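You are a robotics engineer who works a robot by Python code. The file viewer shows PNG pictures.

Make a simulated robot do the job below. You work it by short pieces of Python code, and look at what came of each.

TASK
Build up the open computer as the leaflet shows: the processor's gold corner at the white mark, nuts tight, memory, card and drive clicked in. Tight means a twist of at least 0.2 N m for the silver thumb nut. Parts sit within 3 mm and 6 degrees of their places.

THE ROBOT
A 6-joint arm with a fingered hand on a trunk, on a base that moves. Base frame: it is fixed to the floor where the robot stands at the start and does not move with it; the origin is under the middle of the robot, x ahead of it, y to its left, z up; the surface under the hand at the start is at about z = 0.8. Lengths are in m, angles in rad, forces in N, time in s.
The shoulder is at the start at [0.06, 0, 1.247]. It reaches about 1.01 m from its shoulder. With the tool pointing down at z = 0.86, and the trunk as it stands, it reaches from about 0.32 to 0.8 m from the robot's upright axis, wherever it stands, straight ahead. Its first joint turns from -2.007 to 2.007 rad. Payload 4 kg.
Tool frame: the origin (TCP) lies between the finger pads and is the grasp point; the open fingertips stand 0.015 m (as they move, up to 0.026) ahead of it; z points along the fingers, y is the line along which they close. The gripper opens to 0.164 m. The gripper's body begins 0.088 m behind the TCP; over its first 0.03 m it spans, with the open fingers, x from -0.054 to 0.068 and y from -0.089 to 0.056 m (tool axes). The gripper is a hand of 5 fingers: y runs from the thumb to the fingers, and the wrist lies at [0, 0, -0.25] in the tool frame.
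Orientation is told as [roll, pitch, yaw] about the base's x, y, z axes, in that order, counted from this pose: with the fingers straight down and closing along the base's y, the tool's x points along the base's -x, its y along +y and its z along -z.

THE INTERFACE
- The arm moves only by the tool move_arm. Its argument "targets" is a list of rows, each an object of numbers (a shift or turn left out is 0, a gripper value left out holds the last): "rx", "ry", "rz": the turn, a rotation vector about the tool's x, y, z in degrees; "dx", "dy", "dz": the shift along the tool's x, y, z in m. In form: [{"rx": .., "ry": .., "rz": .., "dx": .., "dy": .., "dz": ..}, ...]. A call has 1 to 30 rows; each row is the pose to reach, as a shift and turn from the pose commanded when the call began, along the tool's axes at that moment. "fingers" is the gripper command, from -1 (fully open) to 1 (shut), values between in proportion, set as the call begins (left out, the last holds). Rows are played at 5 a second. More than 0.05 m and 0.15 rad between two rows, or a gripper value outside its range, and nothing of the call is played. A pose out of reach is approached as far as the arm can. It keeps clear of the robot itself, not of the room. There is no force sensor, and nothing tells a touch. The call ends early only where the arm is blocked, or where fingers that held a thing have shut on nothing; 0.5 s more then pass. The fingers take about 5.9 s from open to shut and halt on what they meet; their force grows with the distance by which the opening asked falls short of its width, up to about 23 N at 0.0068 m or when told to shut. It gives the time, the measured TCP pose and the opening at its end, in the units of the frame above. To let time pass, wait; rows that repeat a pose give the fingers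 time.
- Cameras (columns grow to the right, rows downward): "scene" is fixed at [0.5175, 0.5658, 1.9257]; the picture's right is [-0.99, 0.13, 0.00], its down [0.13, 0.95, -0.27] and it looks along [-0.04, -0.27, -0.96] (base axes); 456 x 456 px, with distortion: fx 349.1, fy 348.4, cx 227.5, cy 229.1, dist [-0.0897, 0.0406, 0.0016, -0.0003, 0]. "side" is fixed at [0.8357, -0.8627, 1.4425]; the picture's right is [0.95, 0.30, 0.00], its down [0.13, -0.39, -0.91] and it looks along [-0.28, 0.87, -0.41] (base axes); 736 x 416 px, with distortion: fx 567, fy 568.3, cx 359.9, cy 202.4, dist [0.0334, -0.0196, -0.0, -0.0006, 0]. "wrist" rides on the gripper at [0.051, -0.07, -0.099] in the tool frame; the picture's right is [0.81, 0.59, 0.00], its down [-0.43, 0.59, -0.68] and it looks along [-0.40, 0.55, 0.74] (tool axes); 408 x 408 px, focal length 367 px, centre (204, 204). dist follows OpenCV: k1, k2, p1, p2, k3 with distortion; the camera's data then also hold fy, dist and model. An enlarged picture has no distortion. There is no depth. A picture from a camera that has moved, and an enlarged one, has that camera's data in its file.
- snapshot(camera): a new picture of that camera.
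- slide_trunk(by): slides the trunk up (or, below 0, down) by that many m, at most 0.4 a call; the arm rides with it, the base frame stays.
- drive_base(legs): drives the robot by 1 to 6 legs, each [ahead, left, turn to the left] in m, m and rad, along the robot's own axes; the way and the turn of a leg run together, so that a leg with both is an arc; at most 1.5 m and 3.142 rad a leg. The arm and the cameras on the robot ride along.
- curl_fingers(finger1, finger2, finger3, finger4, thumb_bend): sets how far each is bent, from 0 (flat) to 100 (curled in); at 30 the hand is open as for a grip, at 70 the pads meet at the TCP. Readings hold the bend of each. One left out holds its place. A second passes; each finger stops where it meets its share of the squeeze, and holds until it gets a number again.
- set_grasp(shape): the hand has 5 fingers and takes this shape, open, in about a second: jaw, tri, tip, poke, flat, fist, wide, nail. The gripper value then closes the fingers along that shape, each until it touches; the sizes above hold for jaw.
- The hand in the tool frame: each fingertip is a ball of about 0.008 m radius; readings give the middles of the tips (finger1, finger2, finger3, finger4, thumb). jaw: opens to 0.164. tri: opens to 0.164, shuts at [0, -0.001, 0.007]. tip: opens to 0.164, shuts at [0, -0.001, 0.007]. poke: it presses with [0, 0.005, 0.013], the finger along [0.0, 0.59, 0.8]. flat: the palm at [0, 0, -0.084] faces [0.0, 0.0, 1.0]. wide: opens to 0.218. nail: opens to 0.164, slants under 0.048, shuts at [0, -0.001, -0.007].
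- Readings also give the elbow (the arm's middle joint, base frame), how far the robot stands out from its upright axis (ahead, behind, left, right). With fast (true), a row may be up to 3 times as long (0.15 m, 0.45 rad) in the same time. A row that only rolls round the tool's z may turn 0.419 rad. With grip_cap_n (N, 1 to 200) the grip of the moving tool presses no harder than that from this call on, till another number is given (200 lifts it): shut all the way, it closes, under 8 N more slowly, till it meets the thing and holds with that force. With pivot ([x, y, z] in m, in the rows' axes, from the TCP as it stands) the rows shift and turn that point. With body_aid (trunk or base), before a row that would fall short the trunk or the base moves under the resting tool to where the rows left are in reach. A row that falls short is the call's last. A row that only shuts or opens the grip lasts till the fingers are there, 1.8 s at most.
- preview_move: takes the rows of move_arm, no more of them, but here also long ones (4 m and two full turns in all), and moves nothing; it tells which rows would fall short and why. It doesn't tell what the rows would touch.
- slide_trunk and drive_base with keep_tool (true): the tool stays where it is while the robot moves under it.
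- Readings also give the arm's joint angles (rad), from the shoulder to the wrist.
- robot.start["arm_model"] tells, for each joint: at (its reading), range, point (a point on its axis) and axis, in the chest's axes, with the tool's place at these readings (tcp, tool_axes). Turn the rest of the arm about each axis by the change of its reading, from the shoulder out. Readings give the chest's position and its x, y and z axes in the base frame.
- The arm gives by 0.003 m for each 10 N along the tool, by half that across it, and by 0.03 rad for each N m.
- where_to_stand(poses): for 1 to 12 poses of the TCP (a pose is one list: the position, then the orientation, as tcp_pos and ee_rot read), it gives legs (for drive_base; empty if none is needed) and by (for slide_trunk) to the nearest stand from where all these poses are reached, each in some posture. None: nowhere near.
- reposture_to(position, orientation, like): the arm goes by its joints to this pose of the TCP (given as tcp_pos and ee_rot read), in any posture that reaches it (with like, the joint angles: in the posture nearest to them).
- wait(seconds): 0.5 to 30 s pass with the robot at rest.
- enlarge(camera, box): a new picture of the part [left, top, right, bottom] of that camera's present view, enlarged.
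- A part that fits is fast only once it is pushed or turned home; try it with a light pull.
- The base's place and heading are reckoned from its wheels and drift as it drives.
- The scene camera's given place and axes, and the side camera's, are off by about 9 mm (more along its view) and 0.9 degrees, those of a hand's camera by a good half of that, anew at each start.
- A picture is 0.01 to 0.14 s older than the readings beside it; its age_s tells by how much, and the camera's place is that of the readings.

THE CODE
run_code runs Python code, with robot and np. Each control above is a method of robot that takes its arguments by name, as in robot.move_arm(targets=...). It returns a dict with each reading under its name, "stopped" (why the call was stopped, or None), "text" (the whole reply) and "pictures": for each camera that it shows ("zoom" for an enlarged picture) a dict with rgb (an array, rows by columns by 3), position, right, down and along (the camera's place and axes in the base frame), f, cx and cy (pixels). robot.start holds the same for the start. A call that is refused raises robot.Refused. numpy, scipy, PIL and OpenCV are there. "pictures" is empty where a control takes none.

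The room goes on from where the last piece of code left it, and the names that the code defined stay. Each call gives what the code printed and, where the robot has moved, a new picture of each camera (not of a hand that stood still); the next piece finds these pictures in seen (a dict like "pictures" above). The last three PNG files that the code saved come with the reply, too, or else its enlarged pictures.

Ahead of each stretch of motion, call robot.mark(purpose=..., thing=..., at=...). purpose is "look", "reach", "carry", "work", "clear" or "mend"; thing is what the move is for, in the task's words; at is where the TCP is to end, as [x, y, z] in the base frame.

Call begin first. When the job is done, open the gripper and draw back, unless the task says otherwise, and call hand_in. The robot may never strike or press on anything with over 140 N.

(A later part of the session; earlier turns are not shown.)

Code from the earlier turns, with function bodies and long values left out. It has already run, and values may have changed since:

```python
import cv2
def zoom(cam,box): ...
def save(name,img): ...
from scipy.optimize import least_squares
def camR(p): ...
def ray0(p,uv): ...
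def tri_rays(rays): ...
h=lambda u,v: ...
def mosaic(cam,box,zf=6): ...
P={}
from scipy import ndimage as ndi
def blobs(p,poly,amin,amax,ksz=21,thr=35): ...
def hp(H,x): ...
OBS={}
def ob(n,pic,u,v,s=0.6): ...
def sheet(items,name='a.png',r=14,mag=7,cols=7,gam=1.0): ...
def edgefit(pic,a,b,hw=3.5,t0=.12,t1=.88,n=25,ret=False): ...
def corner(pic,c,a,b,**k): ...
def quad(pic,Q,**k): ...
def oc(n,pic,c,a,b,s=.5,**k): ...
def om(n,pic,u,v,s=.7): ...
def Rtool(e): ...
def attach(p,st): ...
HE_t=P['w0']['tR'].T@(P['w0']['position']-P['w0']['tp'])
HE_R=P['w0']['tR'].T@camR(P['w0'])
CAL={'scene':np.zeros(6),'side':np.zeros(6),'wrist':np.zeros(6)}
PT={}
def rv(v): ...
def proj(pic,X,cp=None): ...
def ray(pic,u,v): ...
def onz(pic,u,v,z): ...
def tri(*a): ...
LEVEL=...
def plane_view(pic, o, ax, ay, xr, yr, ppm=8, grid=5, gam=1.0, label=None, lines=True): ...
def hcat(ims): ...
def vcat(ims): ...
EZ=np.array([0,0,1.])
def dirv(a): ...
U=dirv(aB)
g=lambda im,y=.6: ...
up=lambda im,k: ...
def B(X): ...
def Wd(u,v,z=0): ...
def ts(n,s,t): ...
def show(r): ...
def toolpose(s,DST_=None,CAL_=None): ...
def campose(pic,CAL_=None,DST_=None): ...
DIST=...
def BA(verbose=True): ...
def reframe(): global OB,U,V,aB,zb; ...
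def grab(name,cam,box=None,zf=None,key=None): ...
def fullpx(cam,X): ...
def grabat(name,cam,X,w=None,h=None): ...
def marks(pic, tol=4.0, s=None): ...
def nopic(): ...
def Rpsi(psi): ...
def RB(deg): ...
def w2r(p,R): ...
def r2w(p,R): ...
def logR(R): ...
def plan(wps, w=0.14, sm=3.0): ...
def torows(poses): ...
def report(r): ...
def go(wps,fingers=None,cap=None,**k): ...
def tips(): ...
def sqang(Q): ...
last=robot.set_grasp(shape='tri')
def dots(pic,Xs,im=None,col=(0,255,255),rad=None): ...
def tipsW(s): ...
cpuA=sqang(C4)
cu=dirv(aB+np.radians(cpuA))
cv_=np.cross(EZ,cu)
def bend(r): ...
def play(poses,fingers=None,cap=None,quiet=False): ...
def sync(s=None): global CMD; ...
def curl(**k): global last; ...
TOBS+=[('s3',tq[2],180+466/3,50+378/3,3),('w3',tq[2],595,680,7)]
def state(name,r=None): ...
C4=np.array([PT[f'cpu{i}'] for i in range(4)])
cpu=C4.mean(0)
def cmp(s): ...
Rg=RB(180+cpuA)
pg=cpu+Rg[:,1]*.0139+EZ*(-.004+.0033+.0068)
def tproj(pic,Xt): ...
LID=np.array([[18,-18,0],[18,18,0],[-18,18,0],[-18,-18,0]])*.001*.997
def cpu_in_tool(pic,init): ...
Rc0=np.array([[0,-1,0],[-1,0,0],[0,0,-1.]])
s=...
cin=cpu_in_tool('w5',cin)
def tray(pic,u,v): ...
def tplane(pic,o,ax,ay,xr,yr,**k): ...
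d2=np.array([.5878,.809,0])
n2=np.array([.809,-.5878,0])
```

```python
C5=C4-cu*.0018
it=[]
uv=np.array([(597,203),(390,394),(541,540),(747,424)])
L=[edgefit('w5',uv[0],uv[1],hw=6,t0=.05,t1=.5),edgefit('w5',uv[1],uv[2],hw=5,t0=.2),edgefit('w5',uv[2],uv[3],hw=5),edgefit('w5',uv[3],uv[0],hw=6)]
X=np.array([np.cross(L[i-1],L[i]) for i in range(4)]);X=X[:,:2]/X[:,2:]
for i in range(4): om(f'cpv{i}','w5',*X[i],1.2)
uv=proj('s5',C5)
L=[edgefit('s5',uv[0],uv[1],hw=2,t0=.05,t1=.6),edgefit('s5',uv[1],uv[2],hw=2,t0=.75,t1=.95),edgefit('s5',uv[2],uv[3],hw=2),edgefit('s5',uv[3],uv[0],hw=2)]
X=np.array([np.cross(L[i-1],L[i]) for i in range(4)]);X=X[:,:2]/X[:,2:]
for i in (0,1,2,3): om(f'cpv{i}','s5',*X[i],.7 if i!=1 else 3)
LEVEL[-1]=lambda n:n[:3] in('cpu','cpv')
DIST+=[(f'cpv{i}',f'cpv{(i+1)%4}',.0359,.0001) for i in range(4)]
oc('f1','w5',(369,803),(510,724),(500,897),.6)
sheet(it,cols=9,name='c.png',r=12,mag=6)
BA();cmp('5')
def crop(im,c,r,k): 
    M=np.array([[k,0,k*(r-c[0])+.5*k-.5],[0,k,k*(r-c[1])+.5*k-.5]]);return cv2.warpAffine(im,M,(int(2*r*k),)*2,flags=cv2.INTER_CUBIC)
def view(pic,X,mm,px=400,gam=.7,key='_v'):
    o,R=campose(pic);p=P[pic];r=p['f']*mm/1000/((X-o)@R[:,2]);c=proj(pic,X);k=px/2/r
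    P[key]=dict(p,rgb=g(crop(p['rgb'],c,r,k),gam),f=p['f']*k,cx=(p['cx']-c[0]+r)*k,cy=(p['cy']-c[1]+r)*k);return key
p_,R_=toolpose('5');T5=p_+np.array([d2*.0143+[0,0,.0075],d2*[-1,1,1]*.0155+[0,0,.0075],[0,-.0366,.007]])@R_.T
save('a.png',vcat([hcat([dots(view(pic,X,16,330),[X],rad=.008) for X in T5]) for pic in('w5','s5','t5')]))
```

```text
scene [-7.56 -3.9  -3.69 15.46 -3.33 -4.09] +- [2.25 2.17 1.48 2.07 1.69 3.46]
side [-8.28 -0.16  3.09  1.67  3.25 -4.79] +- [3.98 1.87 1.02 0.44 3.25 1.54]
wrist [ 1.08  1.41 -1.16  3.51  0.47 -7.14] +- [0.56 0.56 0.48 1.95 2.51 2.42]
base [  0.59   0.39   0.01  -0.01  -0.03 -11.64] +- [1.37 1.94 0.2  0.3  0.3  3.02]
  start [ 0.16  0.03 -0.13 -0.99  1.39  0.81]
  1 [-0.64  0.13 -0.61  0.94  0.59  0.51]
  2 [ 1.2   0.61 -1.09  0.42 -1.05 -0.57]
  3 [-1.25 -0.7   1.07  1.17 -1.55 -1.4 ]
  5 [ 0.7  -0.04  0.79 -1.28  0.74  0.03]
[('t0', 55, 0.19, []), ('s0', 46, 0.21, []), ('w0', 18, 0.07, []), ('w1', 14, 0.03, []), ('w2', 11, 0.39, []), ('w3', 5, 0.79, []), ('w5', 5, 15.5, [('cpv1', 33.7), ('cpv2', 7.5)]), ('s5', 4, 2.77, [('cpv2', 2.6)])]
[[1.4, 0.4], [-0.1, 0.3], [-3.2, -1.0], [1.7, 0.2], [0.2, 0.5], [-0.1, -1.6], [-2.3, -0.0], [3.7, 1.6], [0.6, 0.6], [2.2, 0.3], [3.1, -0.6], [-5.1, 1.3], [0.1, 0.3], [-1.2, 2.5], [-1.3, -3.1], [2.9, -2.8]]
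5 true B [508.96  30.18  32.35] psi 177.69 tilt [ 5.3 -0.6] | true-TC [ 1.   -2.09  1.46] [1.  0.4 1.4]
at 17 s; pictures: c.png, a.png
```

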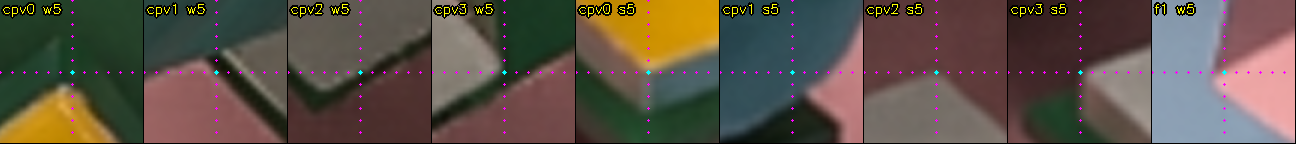

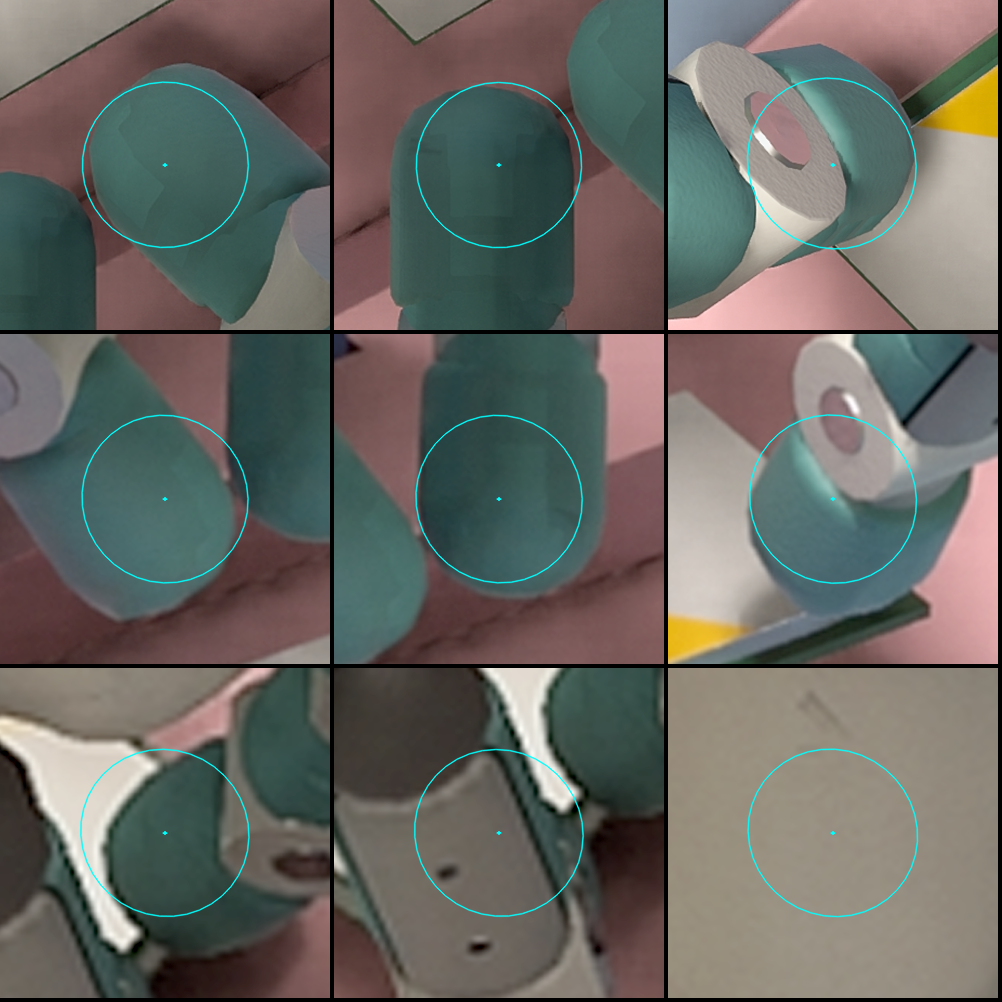

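```python
def edgepts(pic,a,b,hw=3.5,t0=.1,t1=.9,n=20,mode='max',sig=2.5):
    # normal = left of a->b turned in picture axes; mode first/last picks the first/last strong edge along it
    im=P[pic]['rgb'];a=np.array(a,float);b=np.array(b,float)
    d=(b-a)/np.linalg.norm(b-a);nn=np.array([-d[1],d[0]]);s=np.arange(-hw,hw+.01,.25);pts=[];H,W=im.shape[:2]
    for t in np.linspace(t0,t1,n):
        c=a+(b-a)*t
        if not(hw+2<c[0]<W-hw-2 and hw+2<c[1]<H-hw-2): continue
        xy=(c+np.array([-2,-1,0,1,2])[:,None,None]*d+s[None,:,None]*nn-.5).astype(np.float32)
        prof=cv2.remap(im,xy[...,0],xy[...,1],cv2.INTER_LINEAR).astype(float).mean(0)
        gg=np.linalg.norm(ndi.gaussian_filter1d(prof,sig,axis=0,order=1,mode='nearest'),axis=1)
        pk=[i for i in range(1,len(gg)-1) if gg[i]>=gg[i-1] and gg[i]>gg[i+1] and gg[i]>.45*gg.max()]
        if not pk: continue
        i={'max':max(pk,key=lambda j:gg[j]),'first':pk[0],'last':pk[-1]}[mode]
        pts.append(c+nn*(s[i]+.25*.5*(gg[i-1]-gg[i+1])/(gg[i-1]-2*gg[i]+gg[i+1])))
    return np.array(pts)
def fitL(pts):
    vx,vy,x0,y0=cv2.fitLine(np.float32(pts),cv2.DIST_L1,0,.001,.001).ravel();return np.array([-vy,vx,vy*x0-vx*y0],float)
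def inner_edge(pic,a,b,inside,**k):
    d=np.subtract(b,a);m='first' if np.array([-d[1],d[0]])@(np.asarray(inside)-a)<0 else 'last';return fitL(edgepts(pic,a,b,mode=m,**k))
def meet(L): X=np.array([np.cross(L[i-1],L[i]) for i in range(len(L))]);return X[:,:2]/X[:,2:]
def lidquad(pic,uv,hws=(12,5),t1=.42):
    for hw in hws:
        c=np.mean(uv,0);uv=meet([inner_edge(pic,uv[0],uv[1],c,hw=hw,t0=.05,t1=t1),inner_edge(pic,uv[1],uv[2],c,hw=hw,t0=.2),inner_edge(pic,uv[2],uv[3],c,hw=hw),inner_edge(pic,uv[3],uv[0],c,hw=hw)])
    return uv
def cpu_in_tool(pic,uv,**k):
    X=lidquad(pic,np.array(uv,float),**k)
    s=least_squares(lambda x:(tproj(pic,x[:3]+LID@(rv(x[3:])@Rc0).T)-X).ravel(),[0,-.013,.006,0,0,0],x_scale=.001)
    print(pic,'cpu in tool',np.round(s.x[:3]*1000,2),'rot deg',np.round(np.degrees(s.x[3:]),2),'res',np.round(np.abs(s.fun).max(),1));return s.x[:3],rv(s.x[3:])@Rc0,X
X=lidquad('w5',np.array([(597,203),(385,388),(539,538),(747,424)]))
for i in range(4): ob(f'cpv{i}','w5',*X[i],1.2)
OBS['cpv1'].pop('s5');ob('cpv1','s5',*proj('s5',C5[1]),4)
TOBS[:]=[(k,p,u,v,s*1.5) for k,p,u,v,s in TOBS]
BA(False);cmp('5')
C5=np.array([PT[f'cpv{i}'] for i in range(4)]);cpu=C5.mean(0);cpuA=sqang(C5);print(B(cpu),cpuA)
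sync('5')
Rg=RB(180+cpuA);pg=cpu+Rg[:,1]*.0125+EZ*.0038
robot.mark(purpose='mend',thing='processor',at=pg.tolist())
curl(finger2=62.5,finger3=62.5,thumb_bend=52)
go([(pg,Rg,.010)],cap=5);tips()
state('6');grab('6','wrist',[60,40,300,240])
p_,R_=pg,Rg
cin=cpu_in_tool('w6',tproj('w6',(C5-p_)@R_),hws=(22,6))
im=P['w6']['rgb'].copy();cv2.polylines(im,[np.int32(cin[2])],True,(255,0,255),1);save('a.png',im)
```

```text
5 true B [508.06  30.61  31.23] psi 177.61 tilt [4.5 2.4] | true-TC [ 0.44 -1.87  0.63] [ 4.1  1.3 -0.8]
[519.3314  28.5371   5.1211] -2.0160791294472395
t 18.5 stop None | B [508.1  30.   31.3] psi 177.74 | meas-cmd [ 0.  -0.6  0. ] [-1.6 -0.6  2.2] | w 0.0988 bend [0.0, 62.0, 62.0, 0.0, 52.0] q6 -2.539 trunk 0.215
tips [[111.7, -35.9, -9.7], [12.9, 18.7, 8.2], [-12.8, 18.5, 8.2], [-112.4, -36.7, -9.8], [-0.3, -44.6, 7.2]]
t 20.0 stop None | B [506.2  30.    8.7] psi 177.74 | meas-cmd [-0.6  1.  -0.2] [-1.1 -3.  -4.3] | w 0.0987 bend [0.0, 61.0, 61.0, 0.0, 52.0] q6 -2.539 trunk 0.215
tips [[111.7, -35.9, -9.7], [15.3, 21.4, 8.3], [-14.4, 20.6, 7.9], [-112.4, -36.7, -9.8], [-0.3, -44.6, 7.2]]
w6 cpu in tool [ -0.19 -12.92   3.42] rot deg [-0.07 -0.26 -0.29] res 0.2
at 20 s; pictures: scene, wrist, side, a.png
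```

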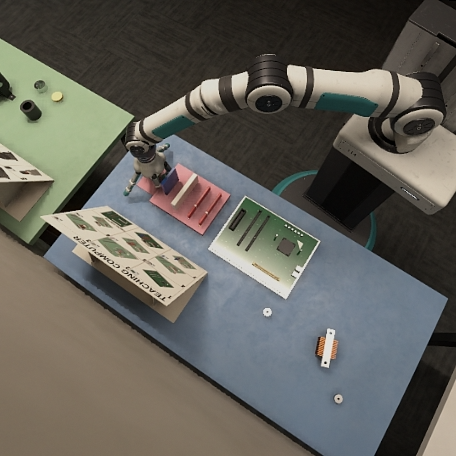

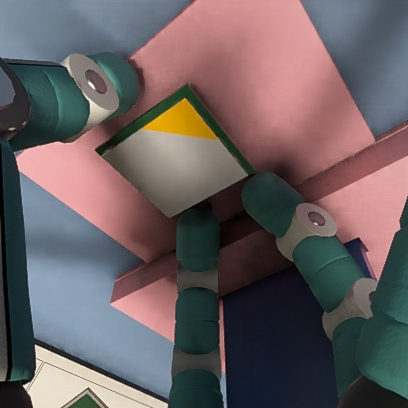

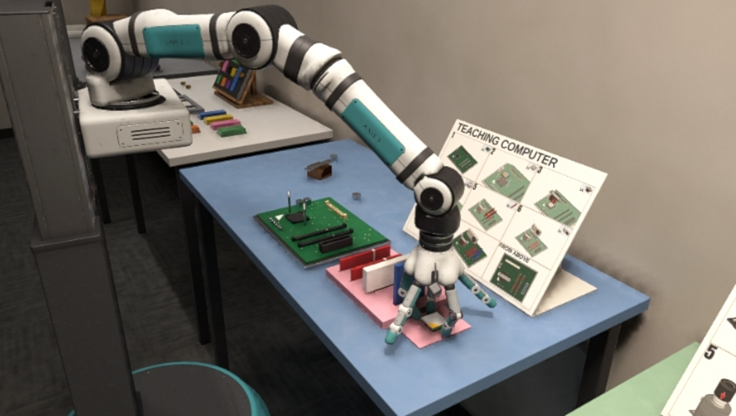

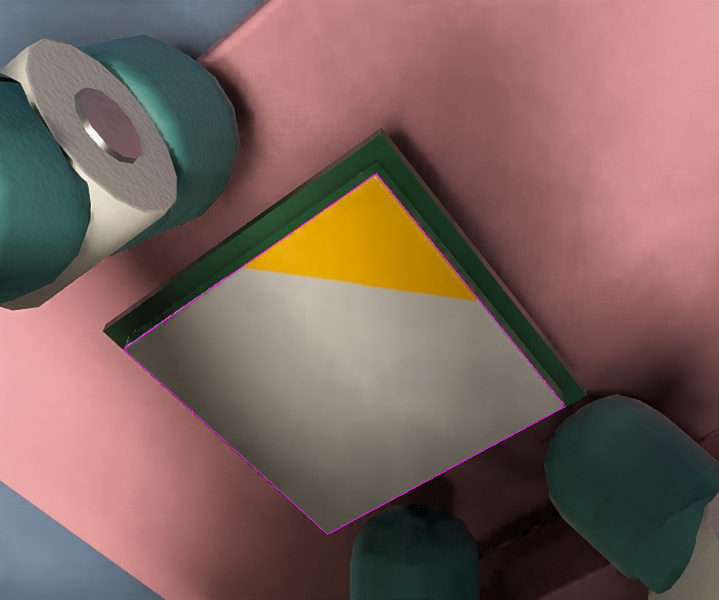

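```python
def wait(s):
    global last
    last=robot.wait(seconds=s);report(last);tips()
curl(finger2=66.5,finger3=66.5,thumb_bend=56.5)
state('7');grab('7','wrist',[60,40,330,260]);grabat('7','side',cpu+EZ*.01)
cin=cpu_in_tool('w7',cin[2],hws=(18,6))
wait(0.8)
state('8');grab('8','wrist',[60,40,330,260]);grabat('8','side',cpu+EZ*.01)
cin=cpu_in_tool('w8',cin[2],hws=(18,6))
save('a.png',vcat([hcat([P['w7']['rgb'],P['w8']['rgb']]),hcat([P[view('s'+s,cpu,45,800)]['rgb'][100:700] for s in '78'])]))
```

```text
t 21.3 stop None | B [506.2  30.    8.8] psi 177.74 | meas-cmd [-0.6  1.  -0.1] [-1.1 -3.  -4.3] | w 0.0983 bend [0.0, 63.0, 63.0, 0.0, 56.0] q6 -2.539 trunk 0.215
tips [[111.7, -35.9, -9.7], [11.5, 17.2, 9.2], [-11.8, 17.7, 8.4], [-112.4, -36.7, -9.8], [-0.9, -37.7, 6.7]]
w7 cpu in tool [  5.06 -18.27  -7.4 ] rot deg [3.41 8.84 1.94] res 19.7
t 22.1 stop None | B [506.3  30.    8.7] psi 177.74 | meas-cmd [-0.6  1.1 -0.2] [-1.1 -3.  -4.3] | w 0.0985 bend [0.0, 66.0, 65.0, 0.0, 57.0] q6 -2.539 trunk 0.215
tips [[111.7, -35.9, -9.7], [10.1, 13.4, 7.2], [-10.2, 14.1, 7.2], [-112.4, -36.7, -9.8], [0.1, -34.1, 6.2]]
w8 cpu in tool [  2.55 -15.1   -1.63] rot deg [ 9.7   9.67 -0.77] res 12.8
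at 22 s; pictures: scene, wrist, side, a.png
```

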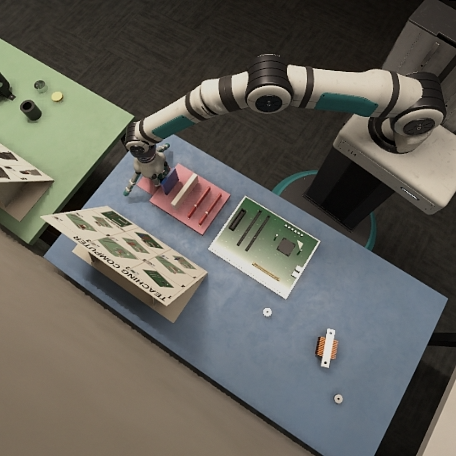

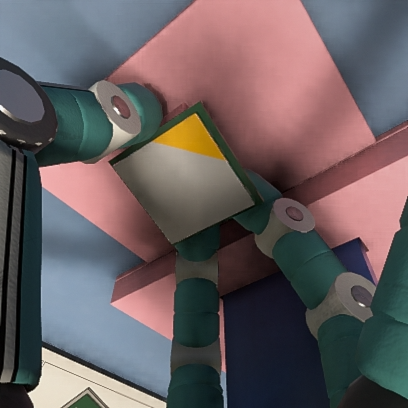

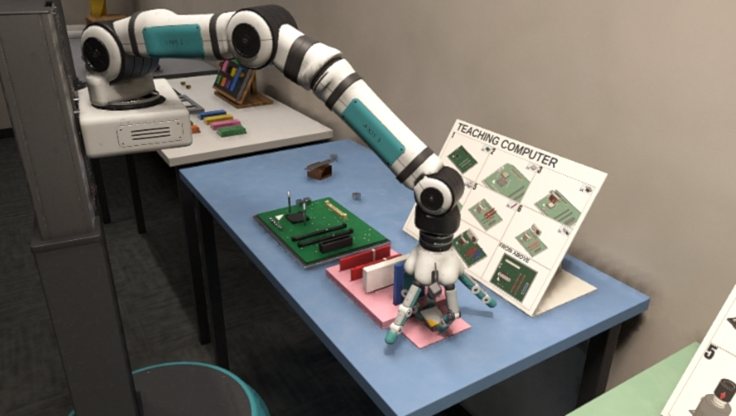

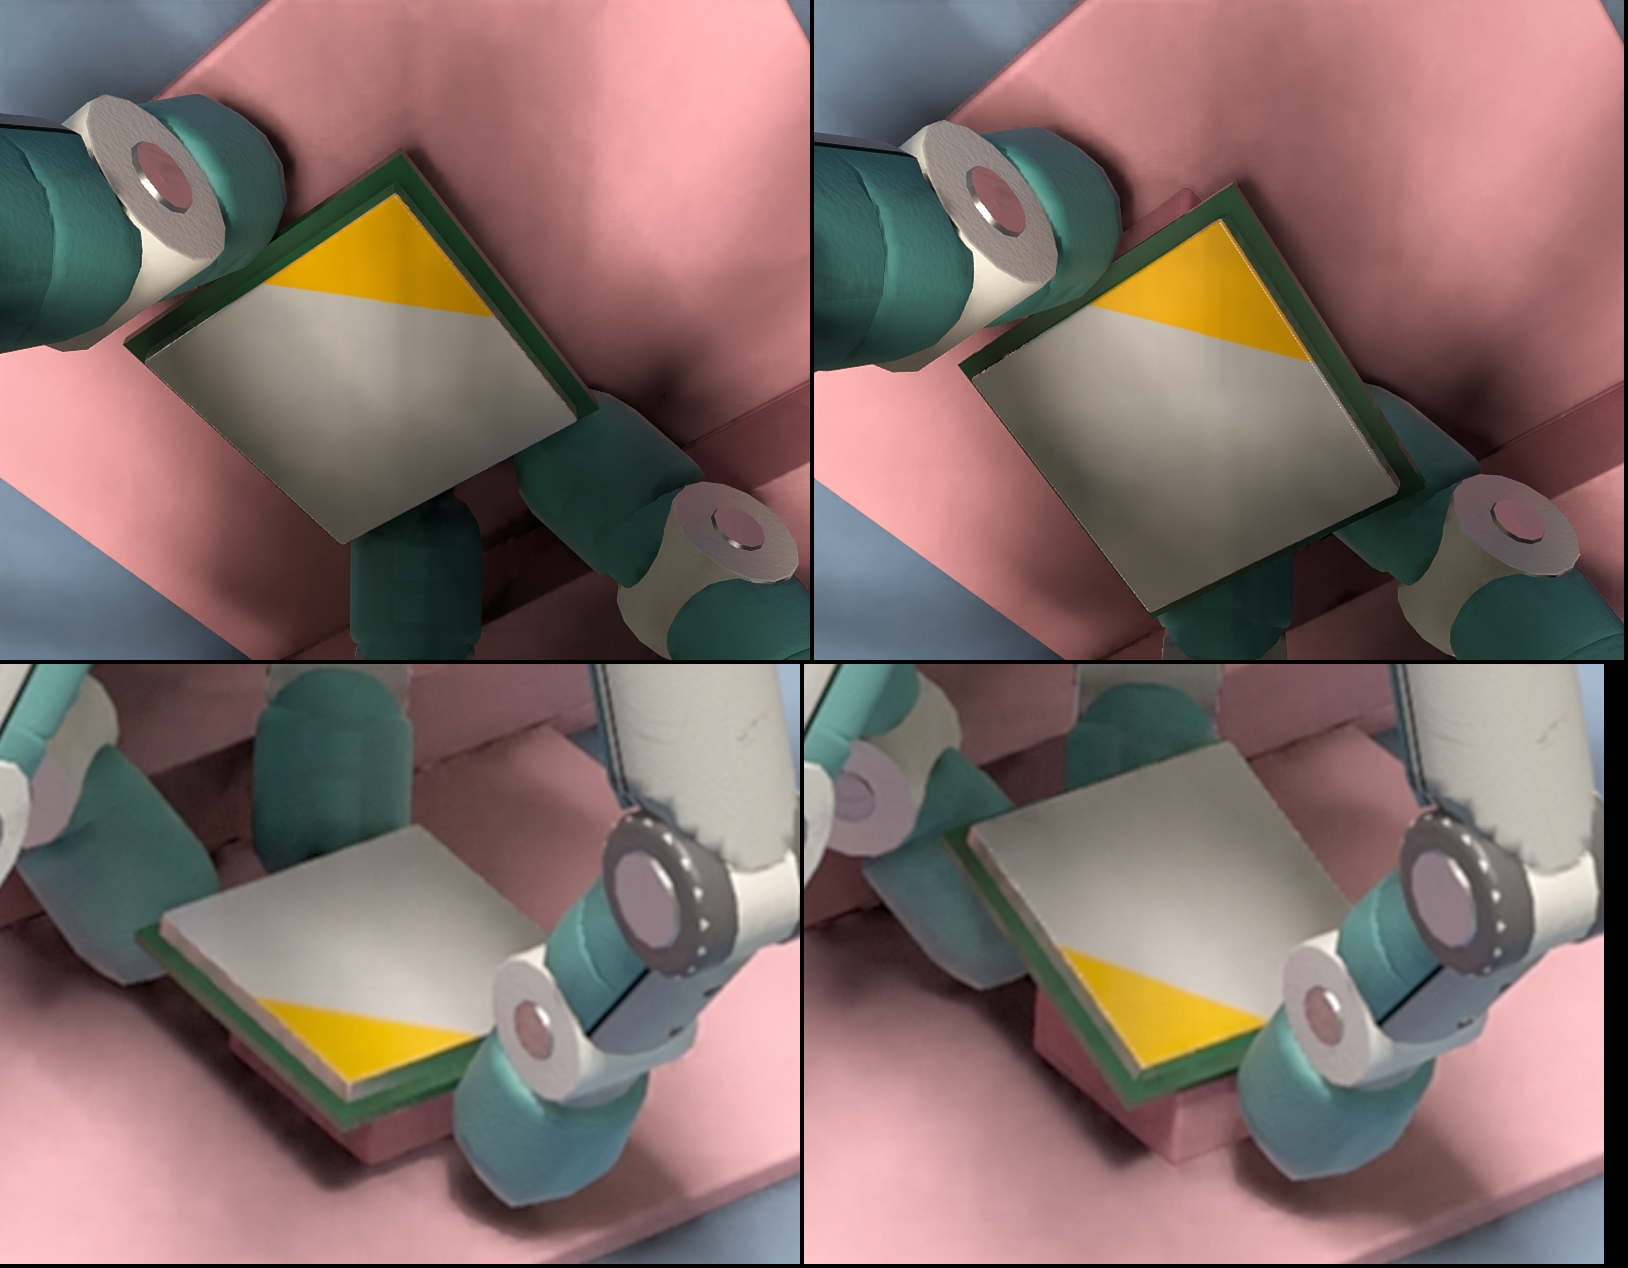

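```python
state('9');grab('9','wrist',[60,40,330,260]);grabat('9','side',cpu+EZ*.01)
c7=cpu_in_tool('w7',[(397,193),(146,361),(342,544),(577,420)],hws=(5,4))
c8=cpu_in_tool('w8',[(1222-814,219),(972-814,378),(1152-814,612),(1398-814,492)],hws=(5,4))
c9=cpu_in_tool('w9',c8[2],hws=(8,4))
for c in(c7,c8,c9):
    print(np.round((c[0]+np.array([[.02,0,-.004],[-.02,0,-.004]])@c[1].T)*1000,1).tolist())
save('a.png',hcat([P['w9']['rgb'],P[view('s9',cpu,45,800)]['rgb'][70:730]]))
```

```text
w7 cpu in tool [-0.06 -9.98  3.89] rot deg [-0.35 -0.42 -0.05] res 0.5
w8 cpu in tool [-1.4  -7.84 -1.12] rot deg [-18.83   1.34  -0.32] res 0.3
w9 cpu in tool [-1.41 -7.84 -1.12] rot deg [-18.82   1.33  -0.31] res 0.3
[[-0.1, -30.0, 8.0], [-0.1, 10.0, 7.8]]
[[-1.3, -25.5, 9.1], [-1.3, 12.4, -3.8]]
[[-1.3, -25.5, 9.1], [-1.3, 12.4, -3.8]]
at 22 s; pictures: a.png
```

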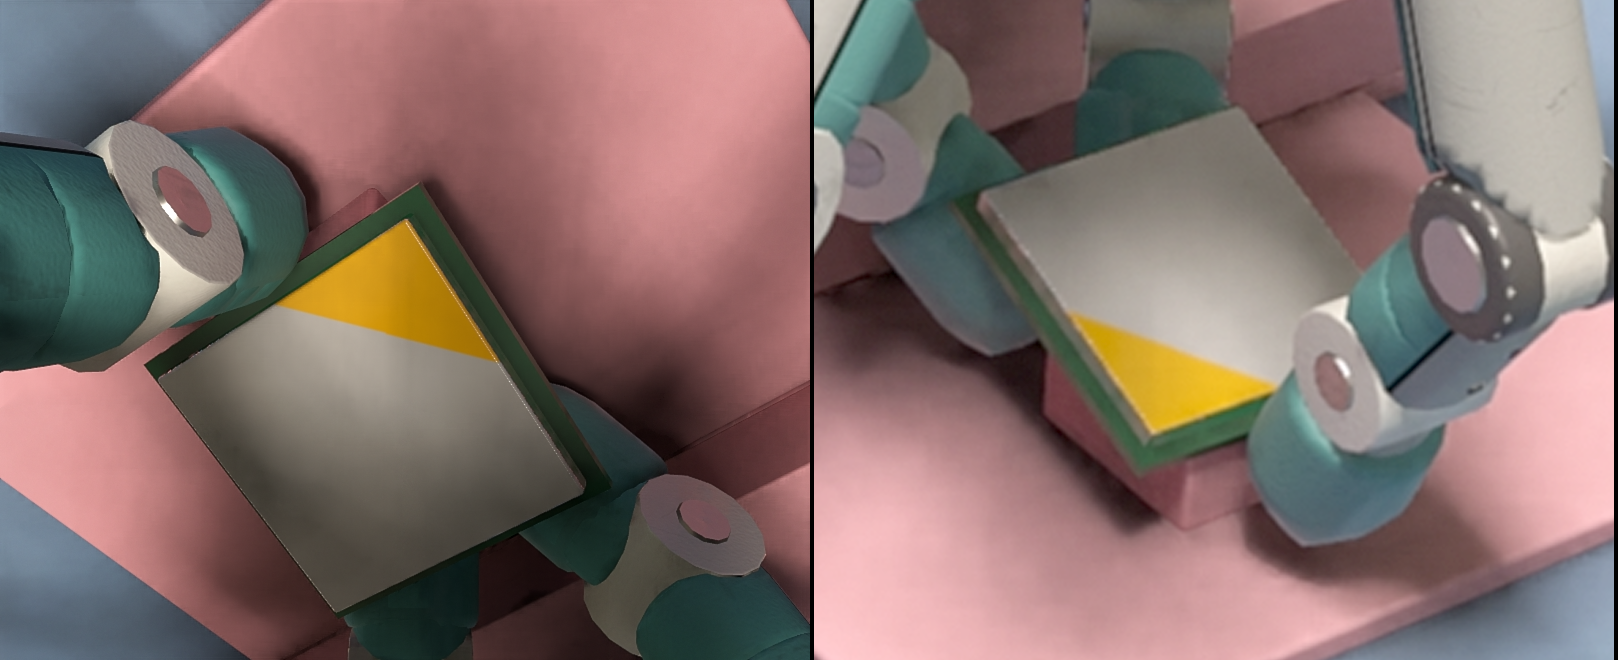

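```python
grab('9','wrist')
it=[]
oc('f1','w9',(334,906),(500,815),(420,970),.6)
X=lidquad('w9',c9[2]+(180,120),hws=(4,))
for i in range(4): om(f'cq{i}','w9',*X[i],1.0)
k=view('s9',cpu,45,800);uv=np.array([(1150-814,434),(1385-814,350),(1240-814,108),(978-814,194)])+(0,70)
uv=(uv-(P[k]['cx'],P[k]['cy']))/P[k]['f']*P['s9']['f']+(P['s9']['cx'],P['s9']['cy'])
X=meet([edgefit('s9',uv[0],uv[1],hw=2,t0=.05,t1=.45),edgefit('s9',uv[1],uv[2],hw=2.5,t0=.4,t1=.95),edgefit('s9',uv[2],uv[3],hw=2),edgefit('s9',uv[3],uv[0],hw=2)])
for i in(0,2,3): om(f'cq{i}','s9',*X[i],.7)
DIST+=[('cq0','cq3',.0359,.0001),('cq2','cq3',.0359,.0001),('cq0','cq2',.0359*2**.5,.0001)]
BA(False);cmp('9')
def cpu_model(c):
    return [c[0]+np.array([[sx*h,sy*h,z] for sx,sy in[(1,-1),(1,1),(-1,1),(-1,-1),(1,-1)]])@c[1].T for h,z in[(.018,0),(.02,-.0025),(.02,-.004)]]
def lines(pic,Ls,im=None,col=(255,0,255)):
    im=P[pic]['rgb'].copy() if im is None else im
    for L in Ls: cv2.polylines(im,[np.int32((proj(pic,np.array(L))-.5)*16)],False,col,1,cv2.LINE_AA,4)
    return im
p_,R_=toolpose('9');T9=tipsW('9')
ims=[]
for pic in('w9','s9'):
    row=[]
    for i in(1,4):
        k=view(pic,T9[i]+EZ*.005,24,600);row.append(lines(k,[p_+L@R_.T for L in cpu_model(c9)],dots(k,[T9[i]],rad=.008)))
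    ims.append(hcat(row))
save('a.png',vcat(ims))
```

```text
9 true B [506.28  28.96   8.85] psi 177.46 tilt [ 3.4 -1.4] | true-TC [-0.11 -1.48  0.51] [ 2.8 -2.2 -9.1]
at 22 s; pictures: a.png
```

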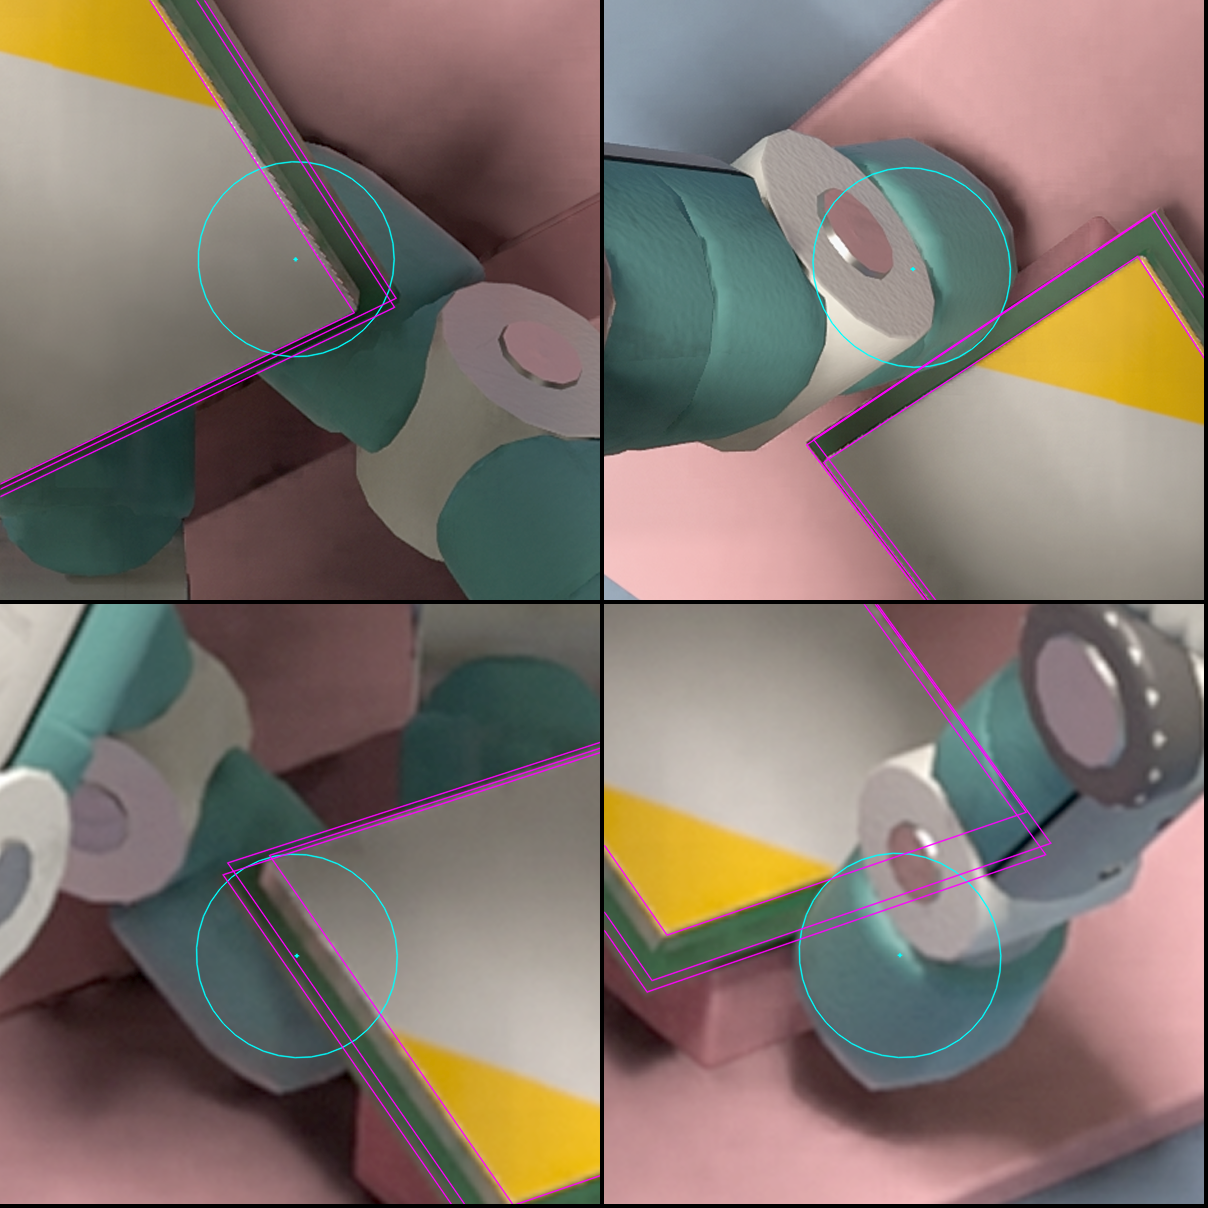

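```python
k=view('s9',cpu,45,800);zm=PT['g0'][2]
for u,v in[(1183-814,527+70),(1043-814,412+70)]:
    X=onz(k,u,v,zm);print(B(X),(X-p_)@R_*1000)
for z in(zm,cpu[2]-.004): X=onz('w9',374+180,186+120,z);print(B(X),(X-p_)@R_*1000)
for L in cpu_model(c9): print(np.round(B(p_+L[:4]@R_.T),1).tolist())
nopic()
```

```text
[528.0585  18.4881 -12.3361] [  9.4656 -22.1509  21.2706]
[503.0422  17.9966 -12.3361] [11.0675  2.8187 21.1857]
[529.1989  17.36   -12.3361] [ 10.5419 -23.3403  21.276 ]
[533.989   12.5047   1.1502] [ 15.1967 -28.3881   7.8131]
[[530.6, 11.3, 4.7], [531.8, 47.3, 3.8], [497.8, 48.7, 15.3], [496.5, 12.8, 16.2]]
[[531.6, 9.2, 1.7], [533.0, 49.2, 0.8], [495.1, 50.8, 13.5], [493.7, 10.8, 14.5]]
[[531.1, 9.2, 0.3], [532.5, 49.1, -0.7], [494.7, 50.8, 12.1], [493.2, 10.8, 13.0]]
at 22 s; pictures: n.png
```

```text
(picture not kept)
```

```python
c4=cpu_in_tool('w4',[(579,278),(332,448),(526,634),(757,505)],hws=(5,4))
curl(finger2=59.5,finger3=59.5)
state('10');grab('10','wrist');grabat('10','side',cpu+EZ*.01)
save('a.png',hcat([P['w10']['rgb'][120:780,180:990],P[view('s10',cpu,45,800)]['rgb'][70:730]]))
save('b.png',vcat([hcat([tplane('w'+s,[.0095,0,0],[0,-1,0],[0,0,-1],(25,60),(-12,26),ppm=10,gam=.7,grid=2) for s in ['4','7','9','10']]),hcat([tplane('w'+s,n2*.0095,d2,[0,0,-1],(12,47),(-14,20),ppm=10,gam=.7,grid=2) for s in ['4','7','9','10']])]))
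```

```text
w4 cpu in tool [  1.49 -11.45   7.43] rot deg [-0.52 -0.41 -0.24] res 0.5
t 23.6 stop None | B [506.2  29.7   8.8] psi 177.68 | meas-cmd [-0.6  1.1 -0.1] [-1.1 -3.  -4.3] | w 0.0986 bend [0.0, 64.0, 64.0, 0.0, 56.0] q6 -2.539 trunk 0.215
tips [[111.7, -35.9, -9.7], [11.0, 17.2, 6.5], [-10.9, 17.0, 5.6], [-112.4, -36.7, -9.8], [-0.3, -36.2, 7.1]]
at 24 s; pictures: scene, wrist, side, a.png, b.png
```

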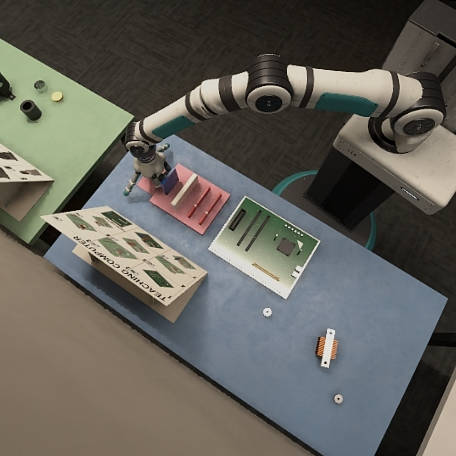

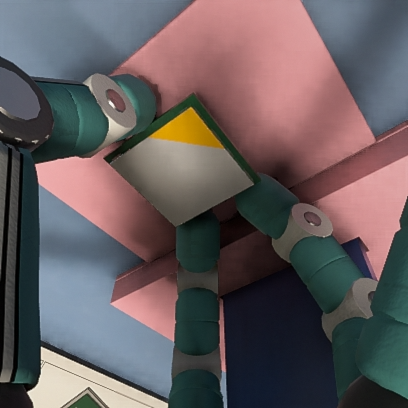

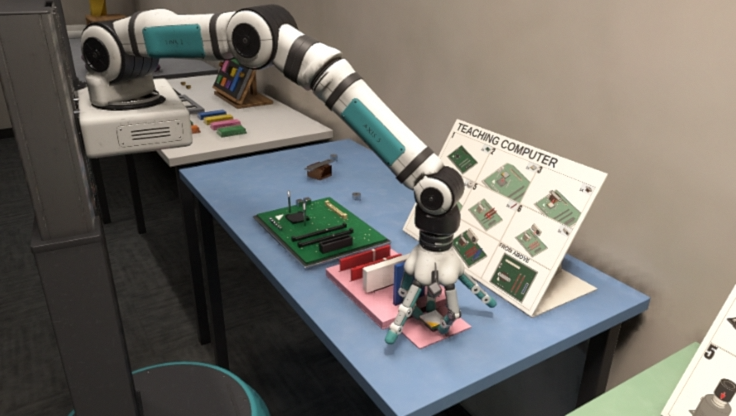

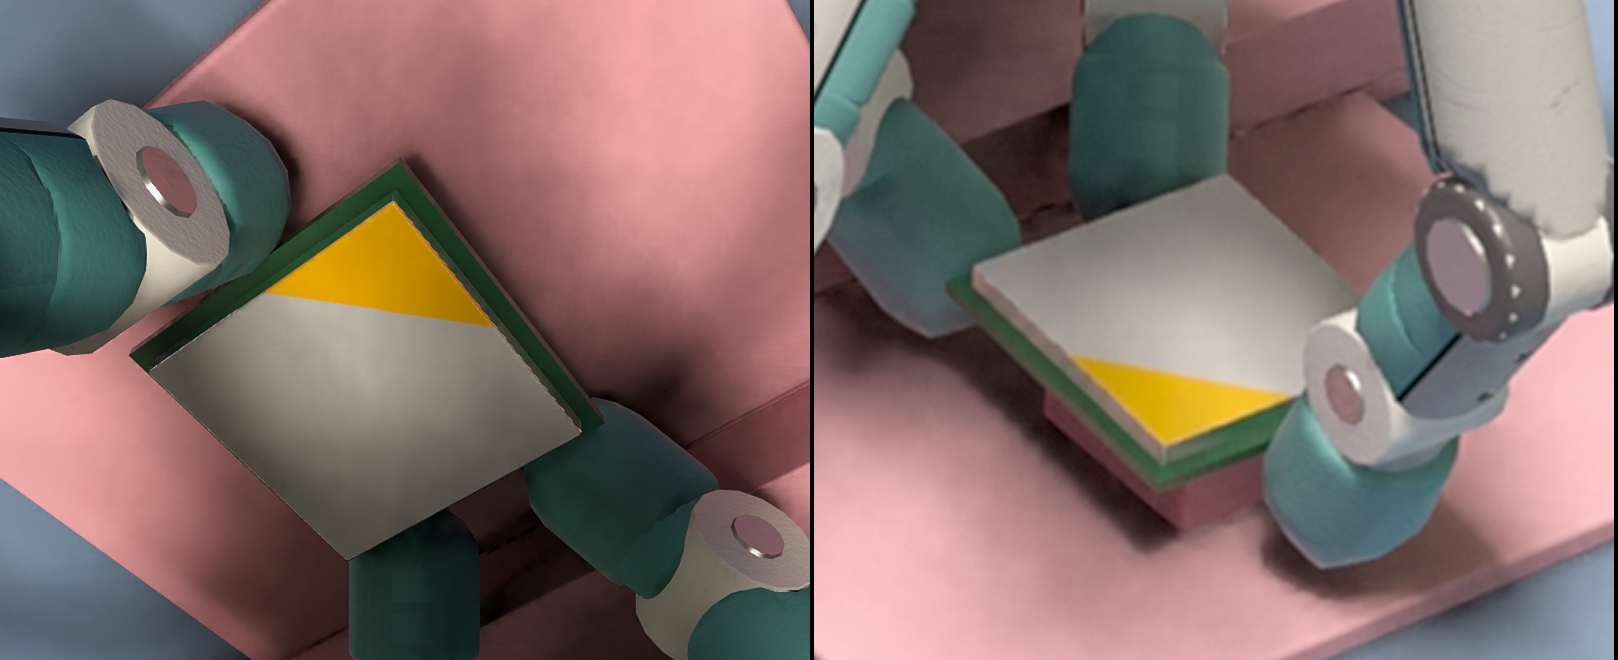

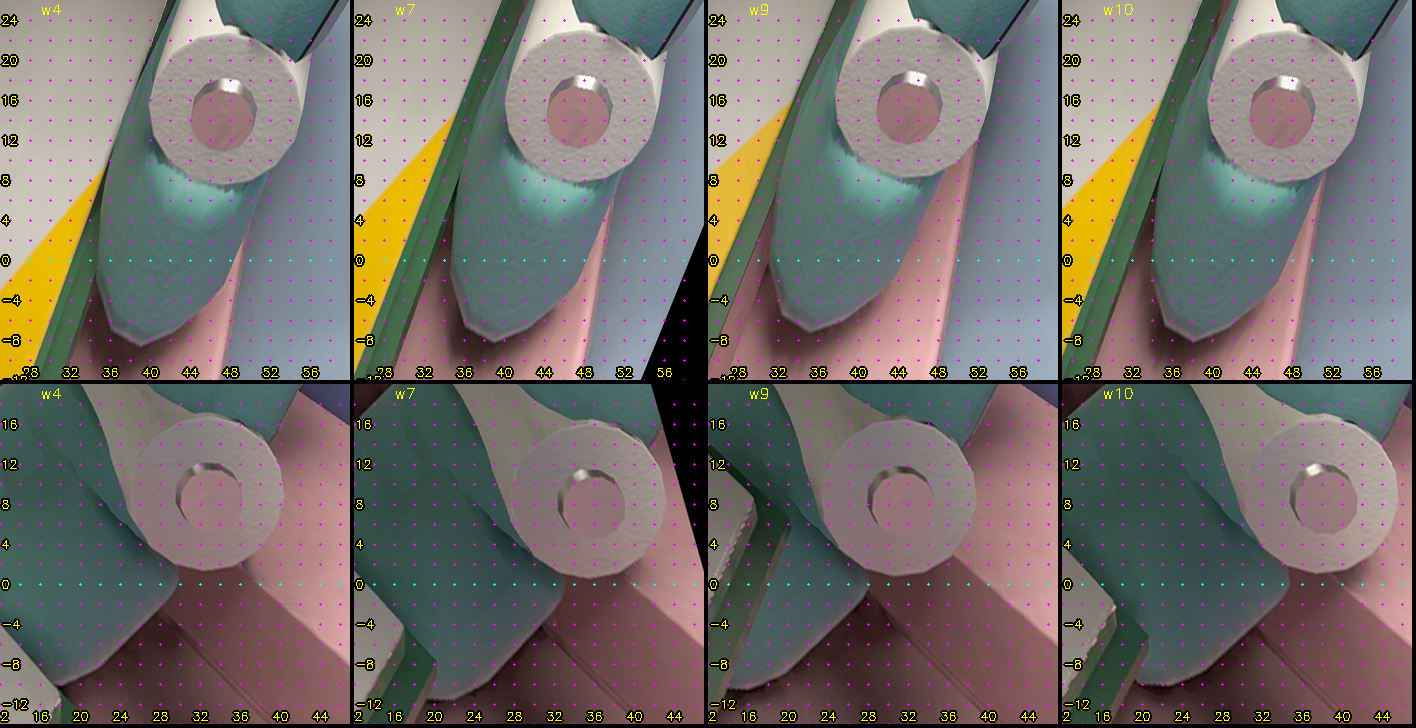

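```python
c10=cpu_in_tool('w10',np.array([(393,202),(151,373),(350,558),(583,432)])+(180,120),hws=(5,4))
p_,R_=toolpose('9');cpu=p_+R_@c10[0];print(B(cpu))
sync('9')
curl(thumb_bend=52)
go([(p_+EZ*.022,Rg,.012),(p_+EZ*.03+U*.013,Rg,.015)]);tips()
last=robot.set_grasp(shape='nail');report(last);tips()
def fv(w): return 1-2*w/.164
pn=cpu+EZ*.020-Rg[:,1]*.002
ps=plan([(pn,Rg,.001)]);print(len(ps))
play(ps,fingers=fv(.052));tips()
state('11');grab('11','wrist');grabat('11','side',cpu+EZ*.02);grabat('11','scene',cpu+EZ*.02)
save('a.png',hcat([dots('w11',tipsW('11'),rad=.008)[100:1000,150:1100],dots(view('s11',cpu+EZ*.02,55,800),tipsW('11'),rad=.008)]))
```

```text
w10 cpu in tool [-0.3  -9.17  2.72] rot deg [-3.23 -0.44 -1.17] res 0.7
[515.4616  28.8447   6.1566]
t 25.6 stop None | B [506.5  29.7   9. ] psi 177.68 | meas-cmd [0.2 0.7 0.2] [0.3 0.5 4. ] | w 0.0987 bend [0.0, 60.0, 59.0, 0.0, 52.0] q6 -2.539 trunk 0.215
tips [[111.7, -35.9, -9.7], [17.1, 22.8, 5.9], [-17.3, 23.9, 5.7], [-112.4, -36.7, -9.8], [-0.2, -45.2, 6.9]]
t 27.2 stop None | B [519.6  28.6  36.7] psi 178.14 | meas-cmd [ 0.4 -0.4 -2.1] [-5.  -0.9  2.8] | w 0.0987 bend [0.0, 59.0, 59.0, 0.0, 52.0] q6 -2.559 trunk 0.215
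tips [[111.7, -35.9, -9.7], [17.8, 25.3, 6.8], [-18.8, 25.1, 6.1], [-112.4, -36.7, -9.8], [-0.2, -45.2, 6.9]]
t 28.1 stop None | B [519.9  28.8  36.9] psi 178.14 | meas-cmd [ 0.6 -0.2 -1.9] [-5.  -0.9  2.8] | w 0.1548 bend [0.0, 31.0, 30.0, 0.0, 32.0] q6 -2.559 trunk 0.215
tips [[111.7, -35.9, -9.7], [52.0, 71.9, 6.7], [-52.2, 72.2, 7.7], [-112.4, -36.7, -9.8], [0.4, -89.1, 6.5]]
16
t 33.8 stop None | B [519.5  27.9  25.8] psi 178.14 | meas-cmd [ 2.1 -0.8 -0.3] [-5.  -0.9  2.8] | w 0.051 bend [0.0, 61.0, 61.0, 0.0, 50.0] q6 -2.559 trunk 0.215
tips [[113.6, -37.4, -10.5], [19.8, 27.1, -5.5], [-19.5, 27.9, -5.4], [-112.9, -36.6, -11.5], [0.3, -33.4, -4.3]]
at 34 s; pictures: scene, wrist, side, a.png
```

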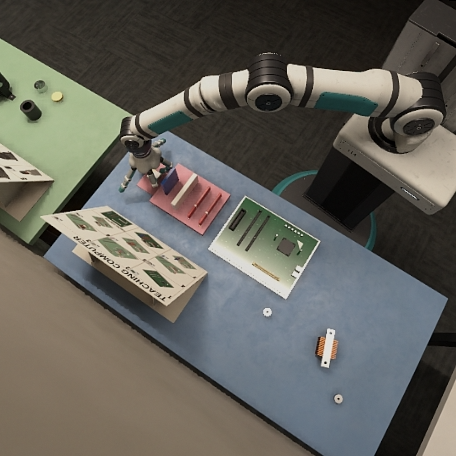

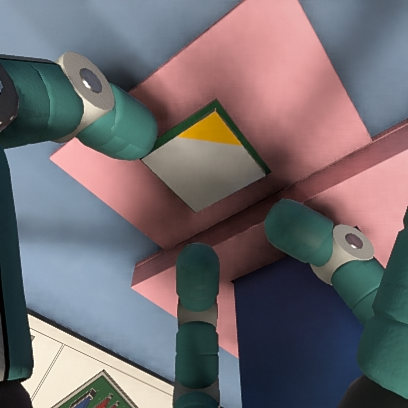

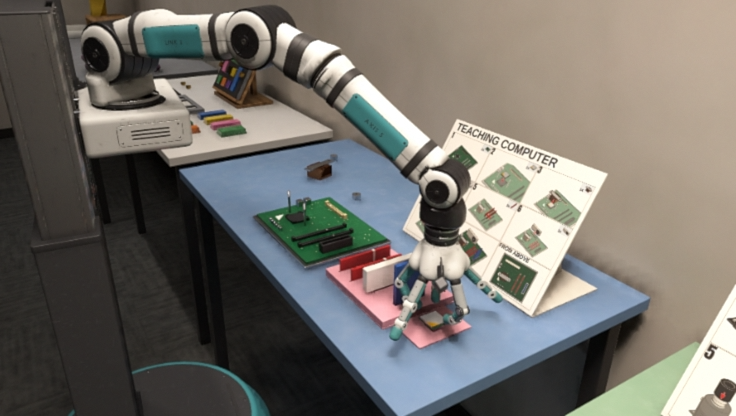

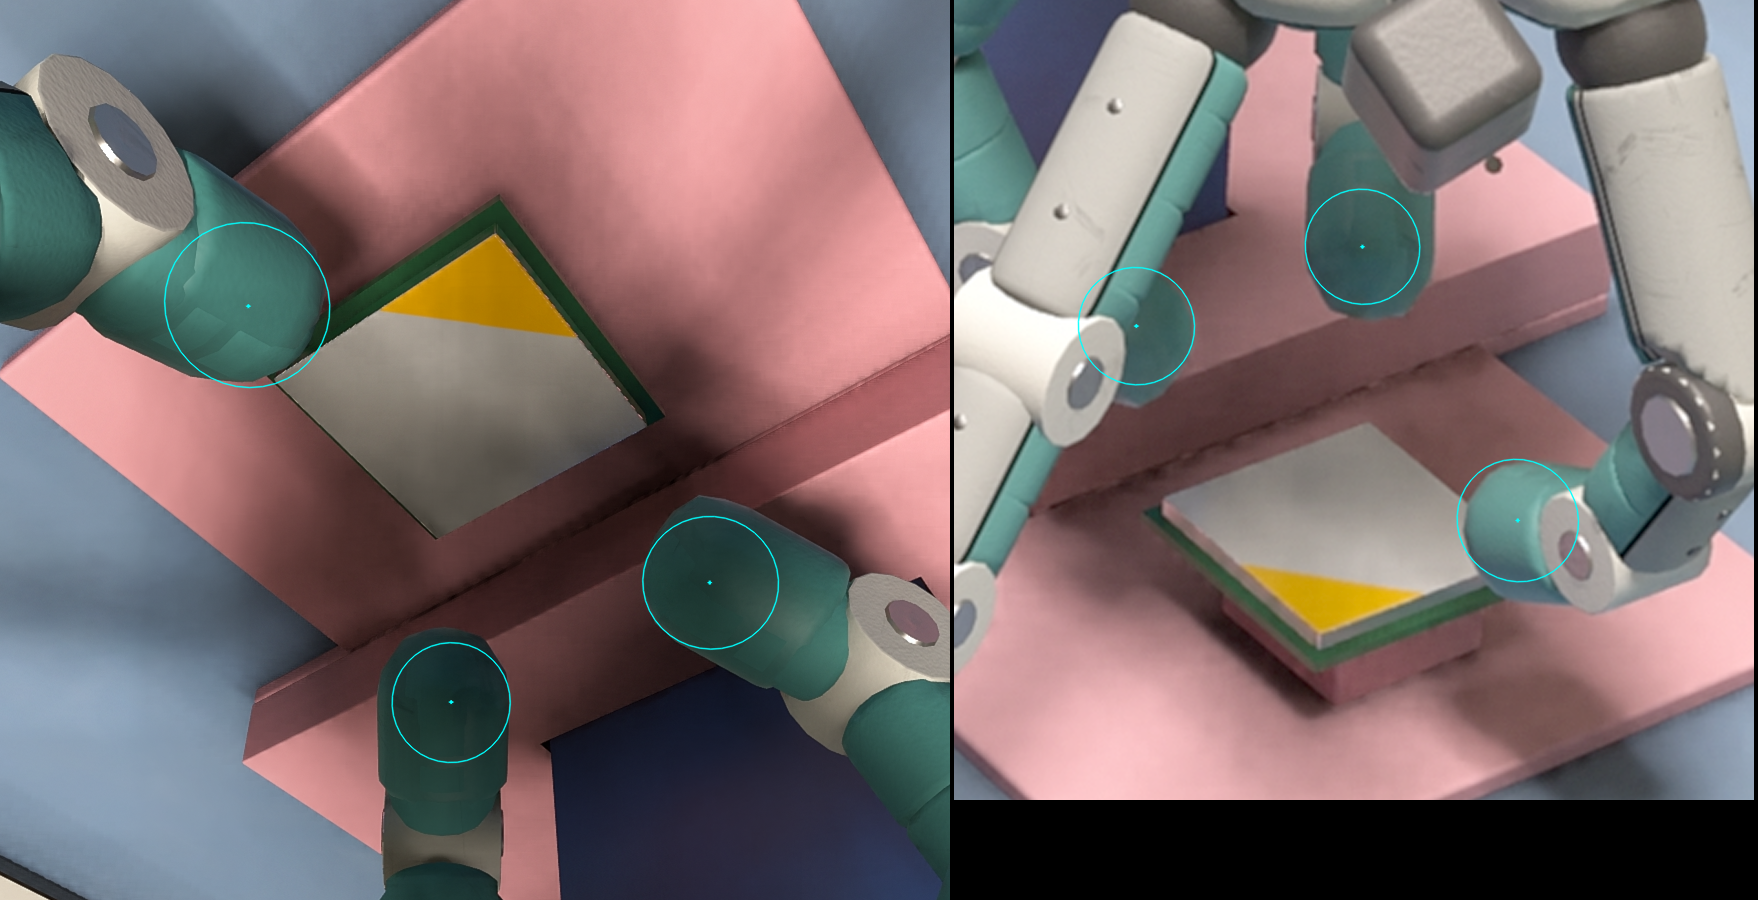

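```python
c11=cpu_in_tool('w11',np.array([(496,234),(274,379),(437,538),(648,424)])+(150,100),hws=(5,4),t1=.7)
def onplane_t(pic,u,v,n,w):
    o,d=tray(pic,u,v);return o+d*(w-o@n)/(d@n)
for pic,u,v,w in[('w11',847,596,.0035),('w11',1058,722,.0087),('w11',1000,670,.0045),('w2',899,553,.0035),('w2',1056,699,.0087),('w3',768,519,.0035),('w3',927,662,.0087)]:
    X=onplane_t(pic,u,v,n2,w);print(pic,u,v,'r %.1f z %.1f'%(X@d2*1000,X[2]*1000))
T=tipsW('11')
save('a.png',vcat([hcat([tplane('w11',n2*.0035,d2,[0,0,-1],(12,62),(-12,28),ppm=12,gam=.5,grid=2),tplane('w11',[.0035,0,0],[0,-1,0],[0,0,-1],(18,68),(-12,28),ppm=12,gam=.6,grid=2)]),hcat([dots(view('t11',T[1],22,400,gam=.5),T,rad=.008),dots(view('s11',T[1],22,400,gam=.5),T,rad=.008),dots(view('s11',T[4],22,400,gam=.5),T,rad=.008)])]))
```

```text
w11 cpu in tool [ 0.03  3.37 20.1 ] rot deg [ 0.04 -0.07 -0.63] res 0.2
w11 847 596 r 32.1 z 6.1
w11 1058 722 r 52.8 z -13.7
w11 1000 670 r 51.3 z -1.9
w2 899 553 r 42.1 z 18.6
w2 1056 699 r 53.9 z -9.8
w3 768 519 r 22.5 z 18.1
w3 927 662 r 37.1 z -9.0
at 34 s; pictures: a.png
```

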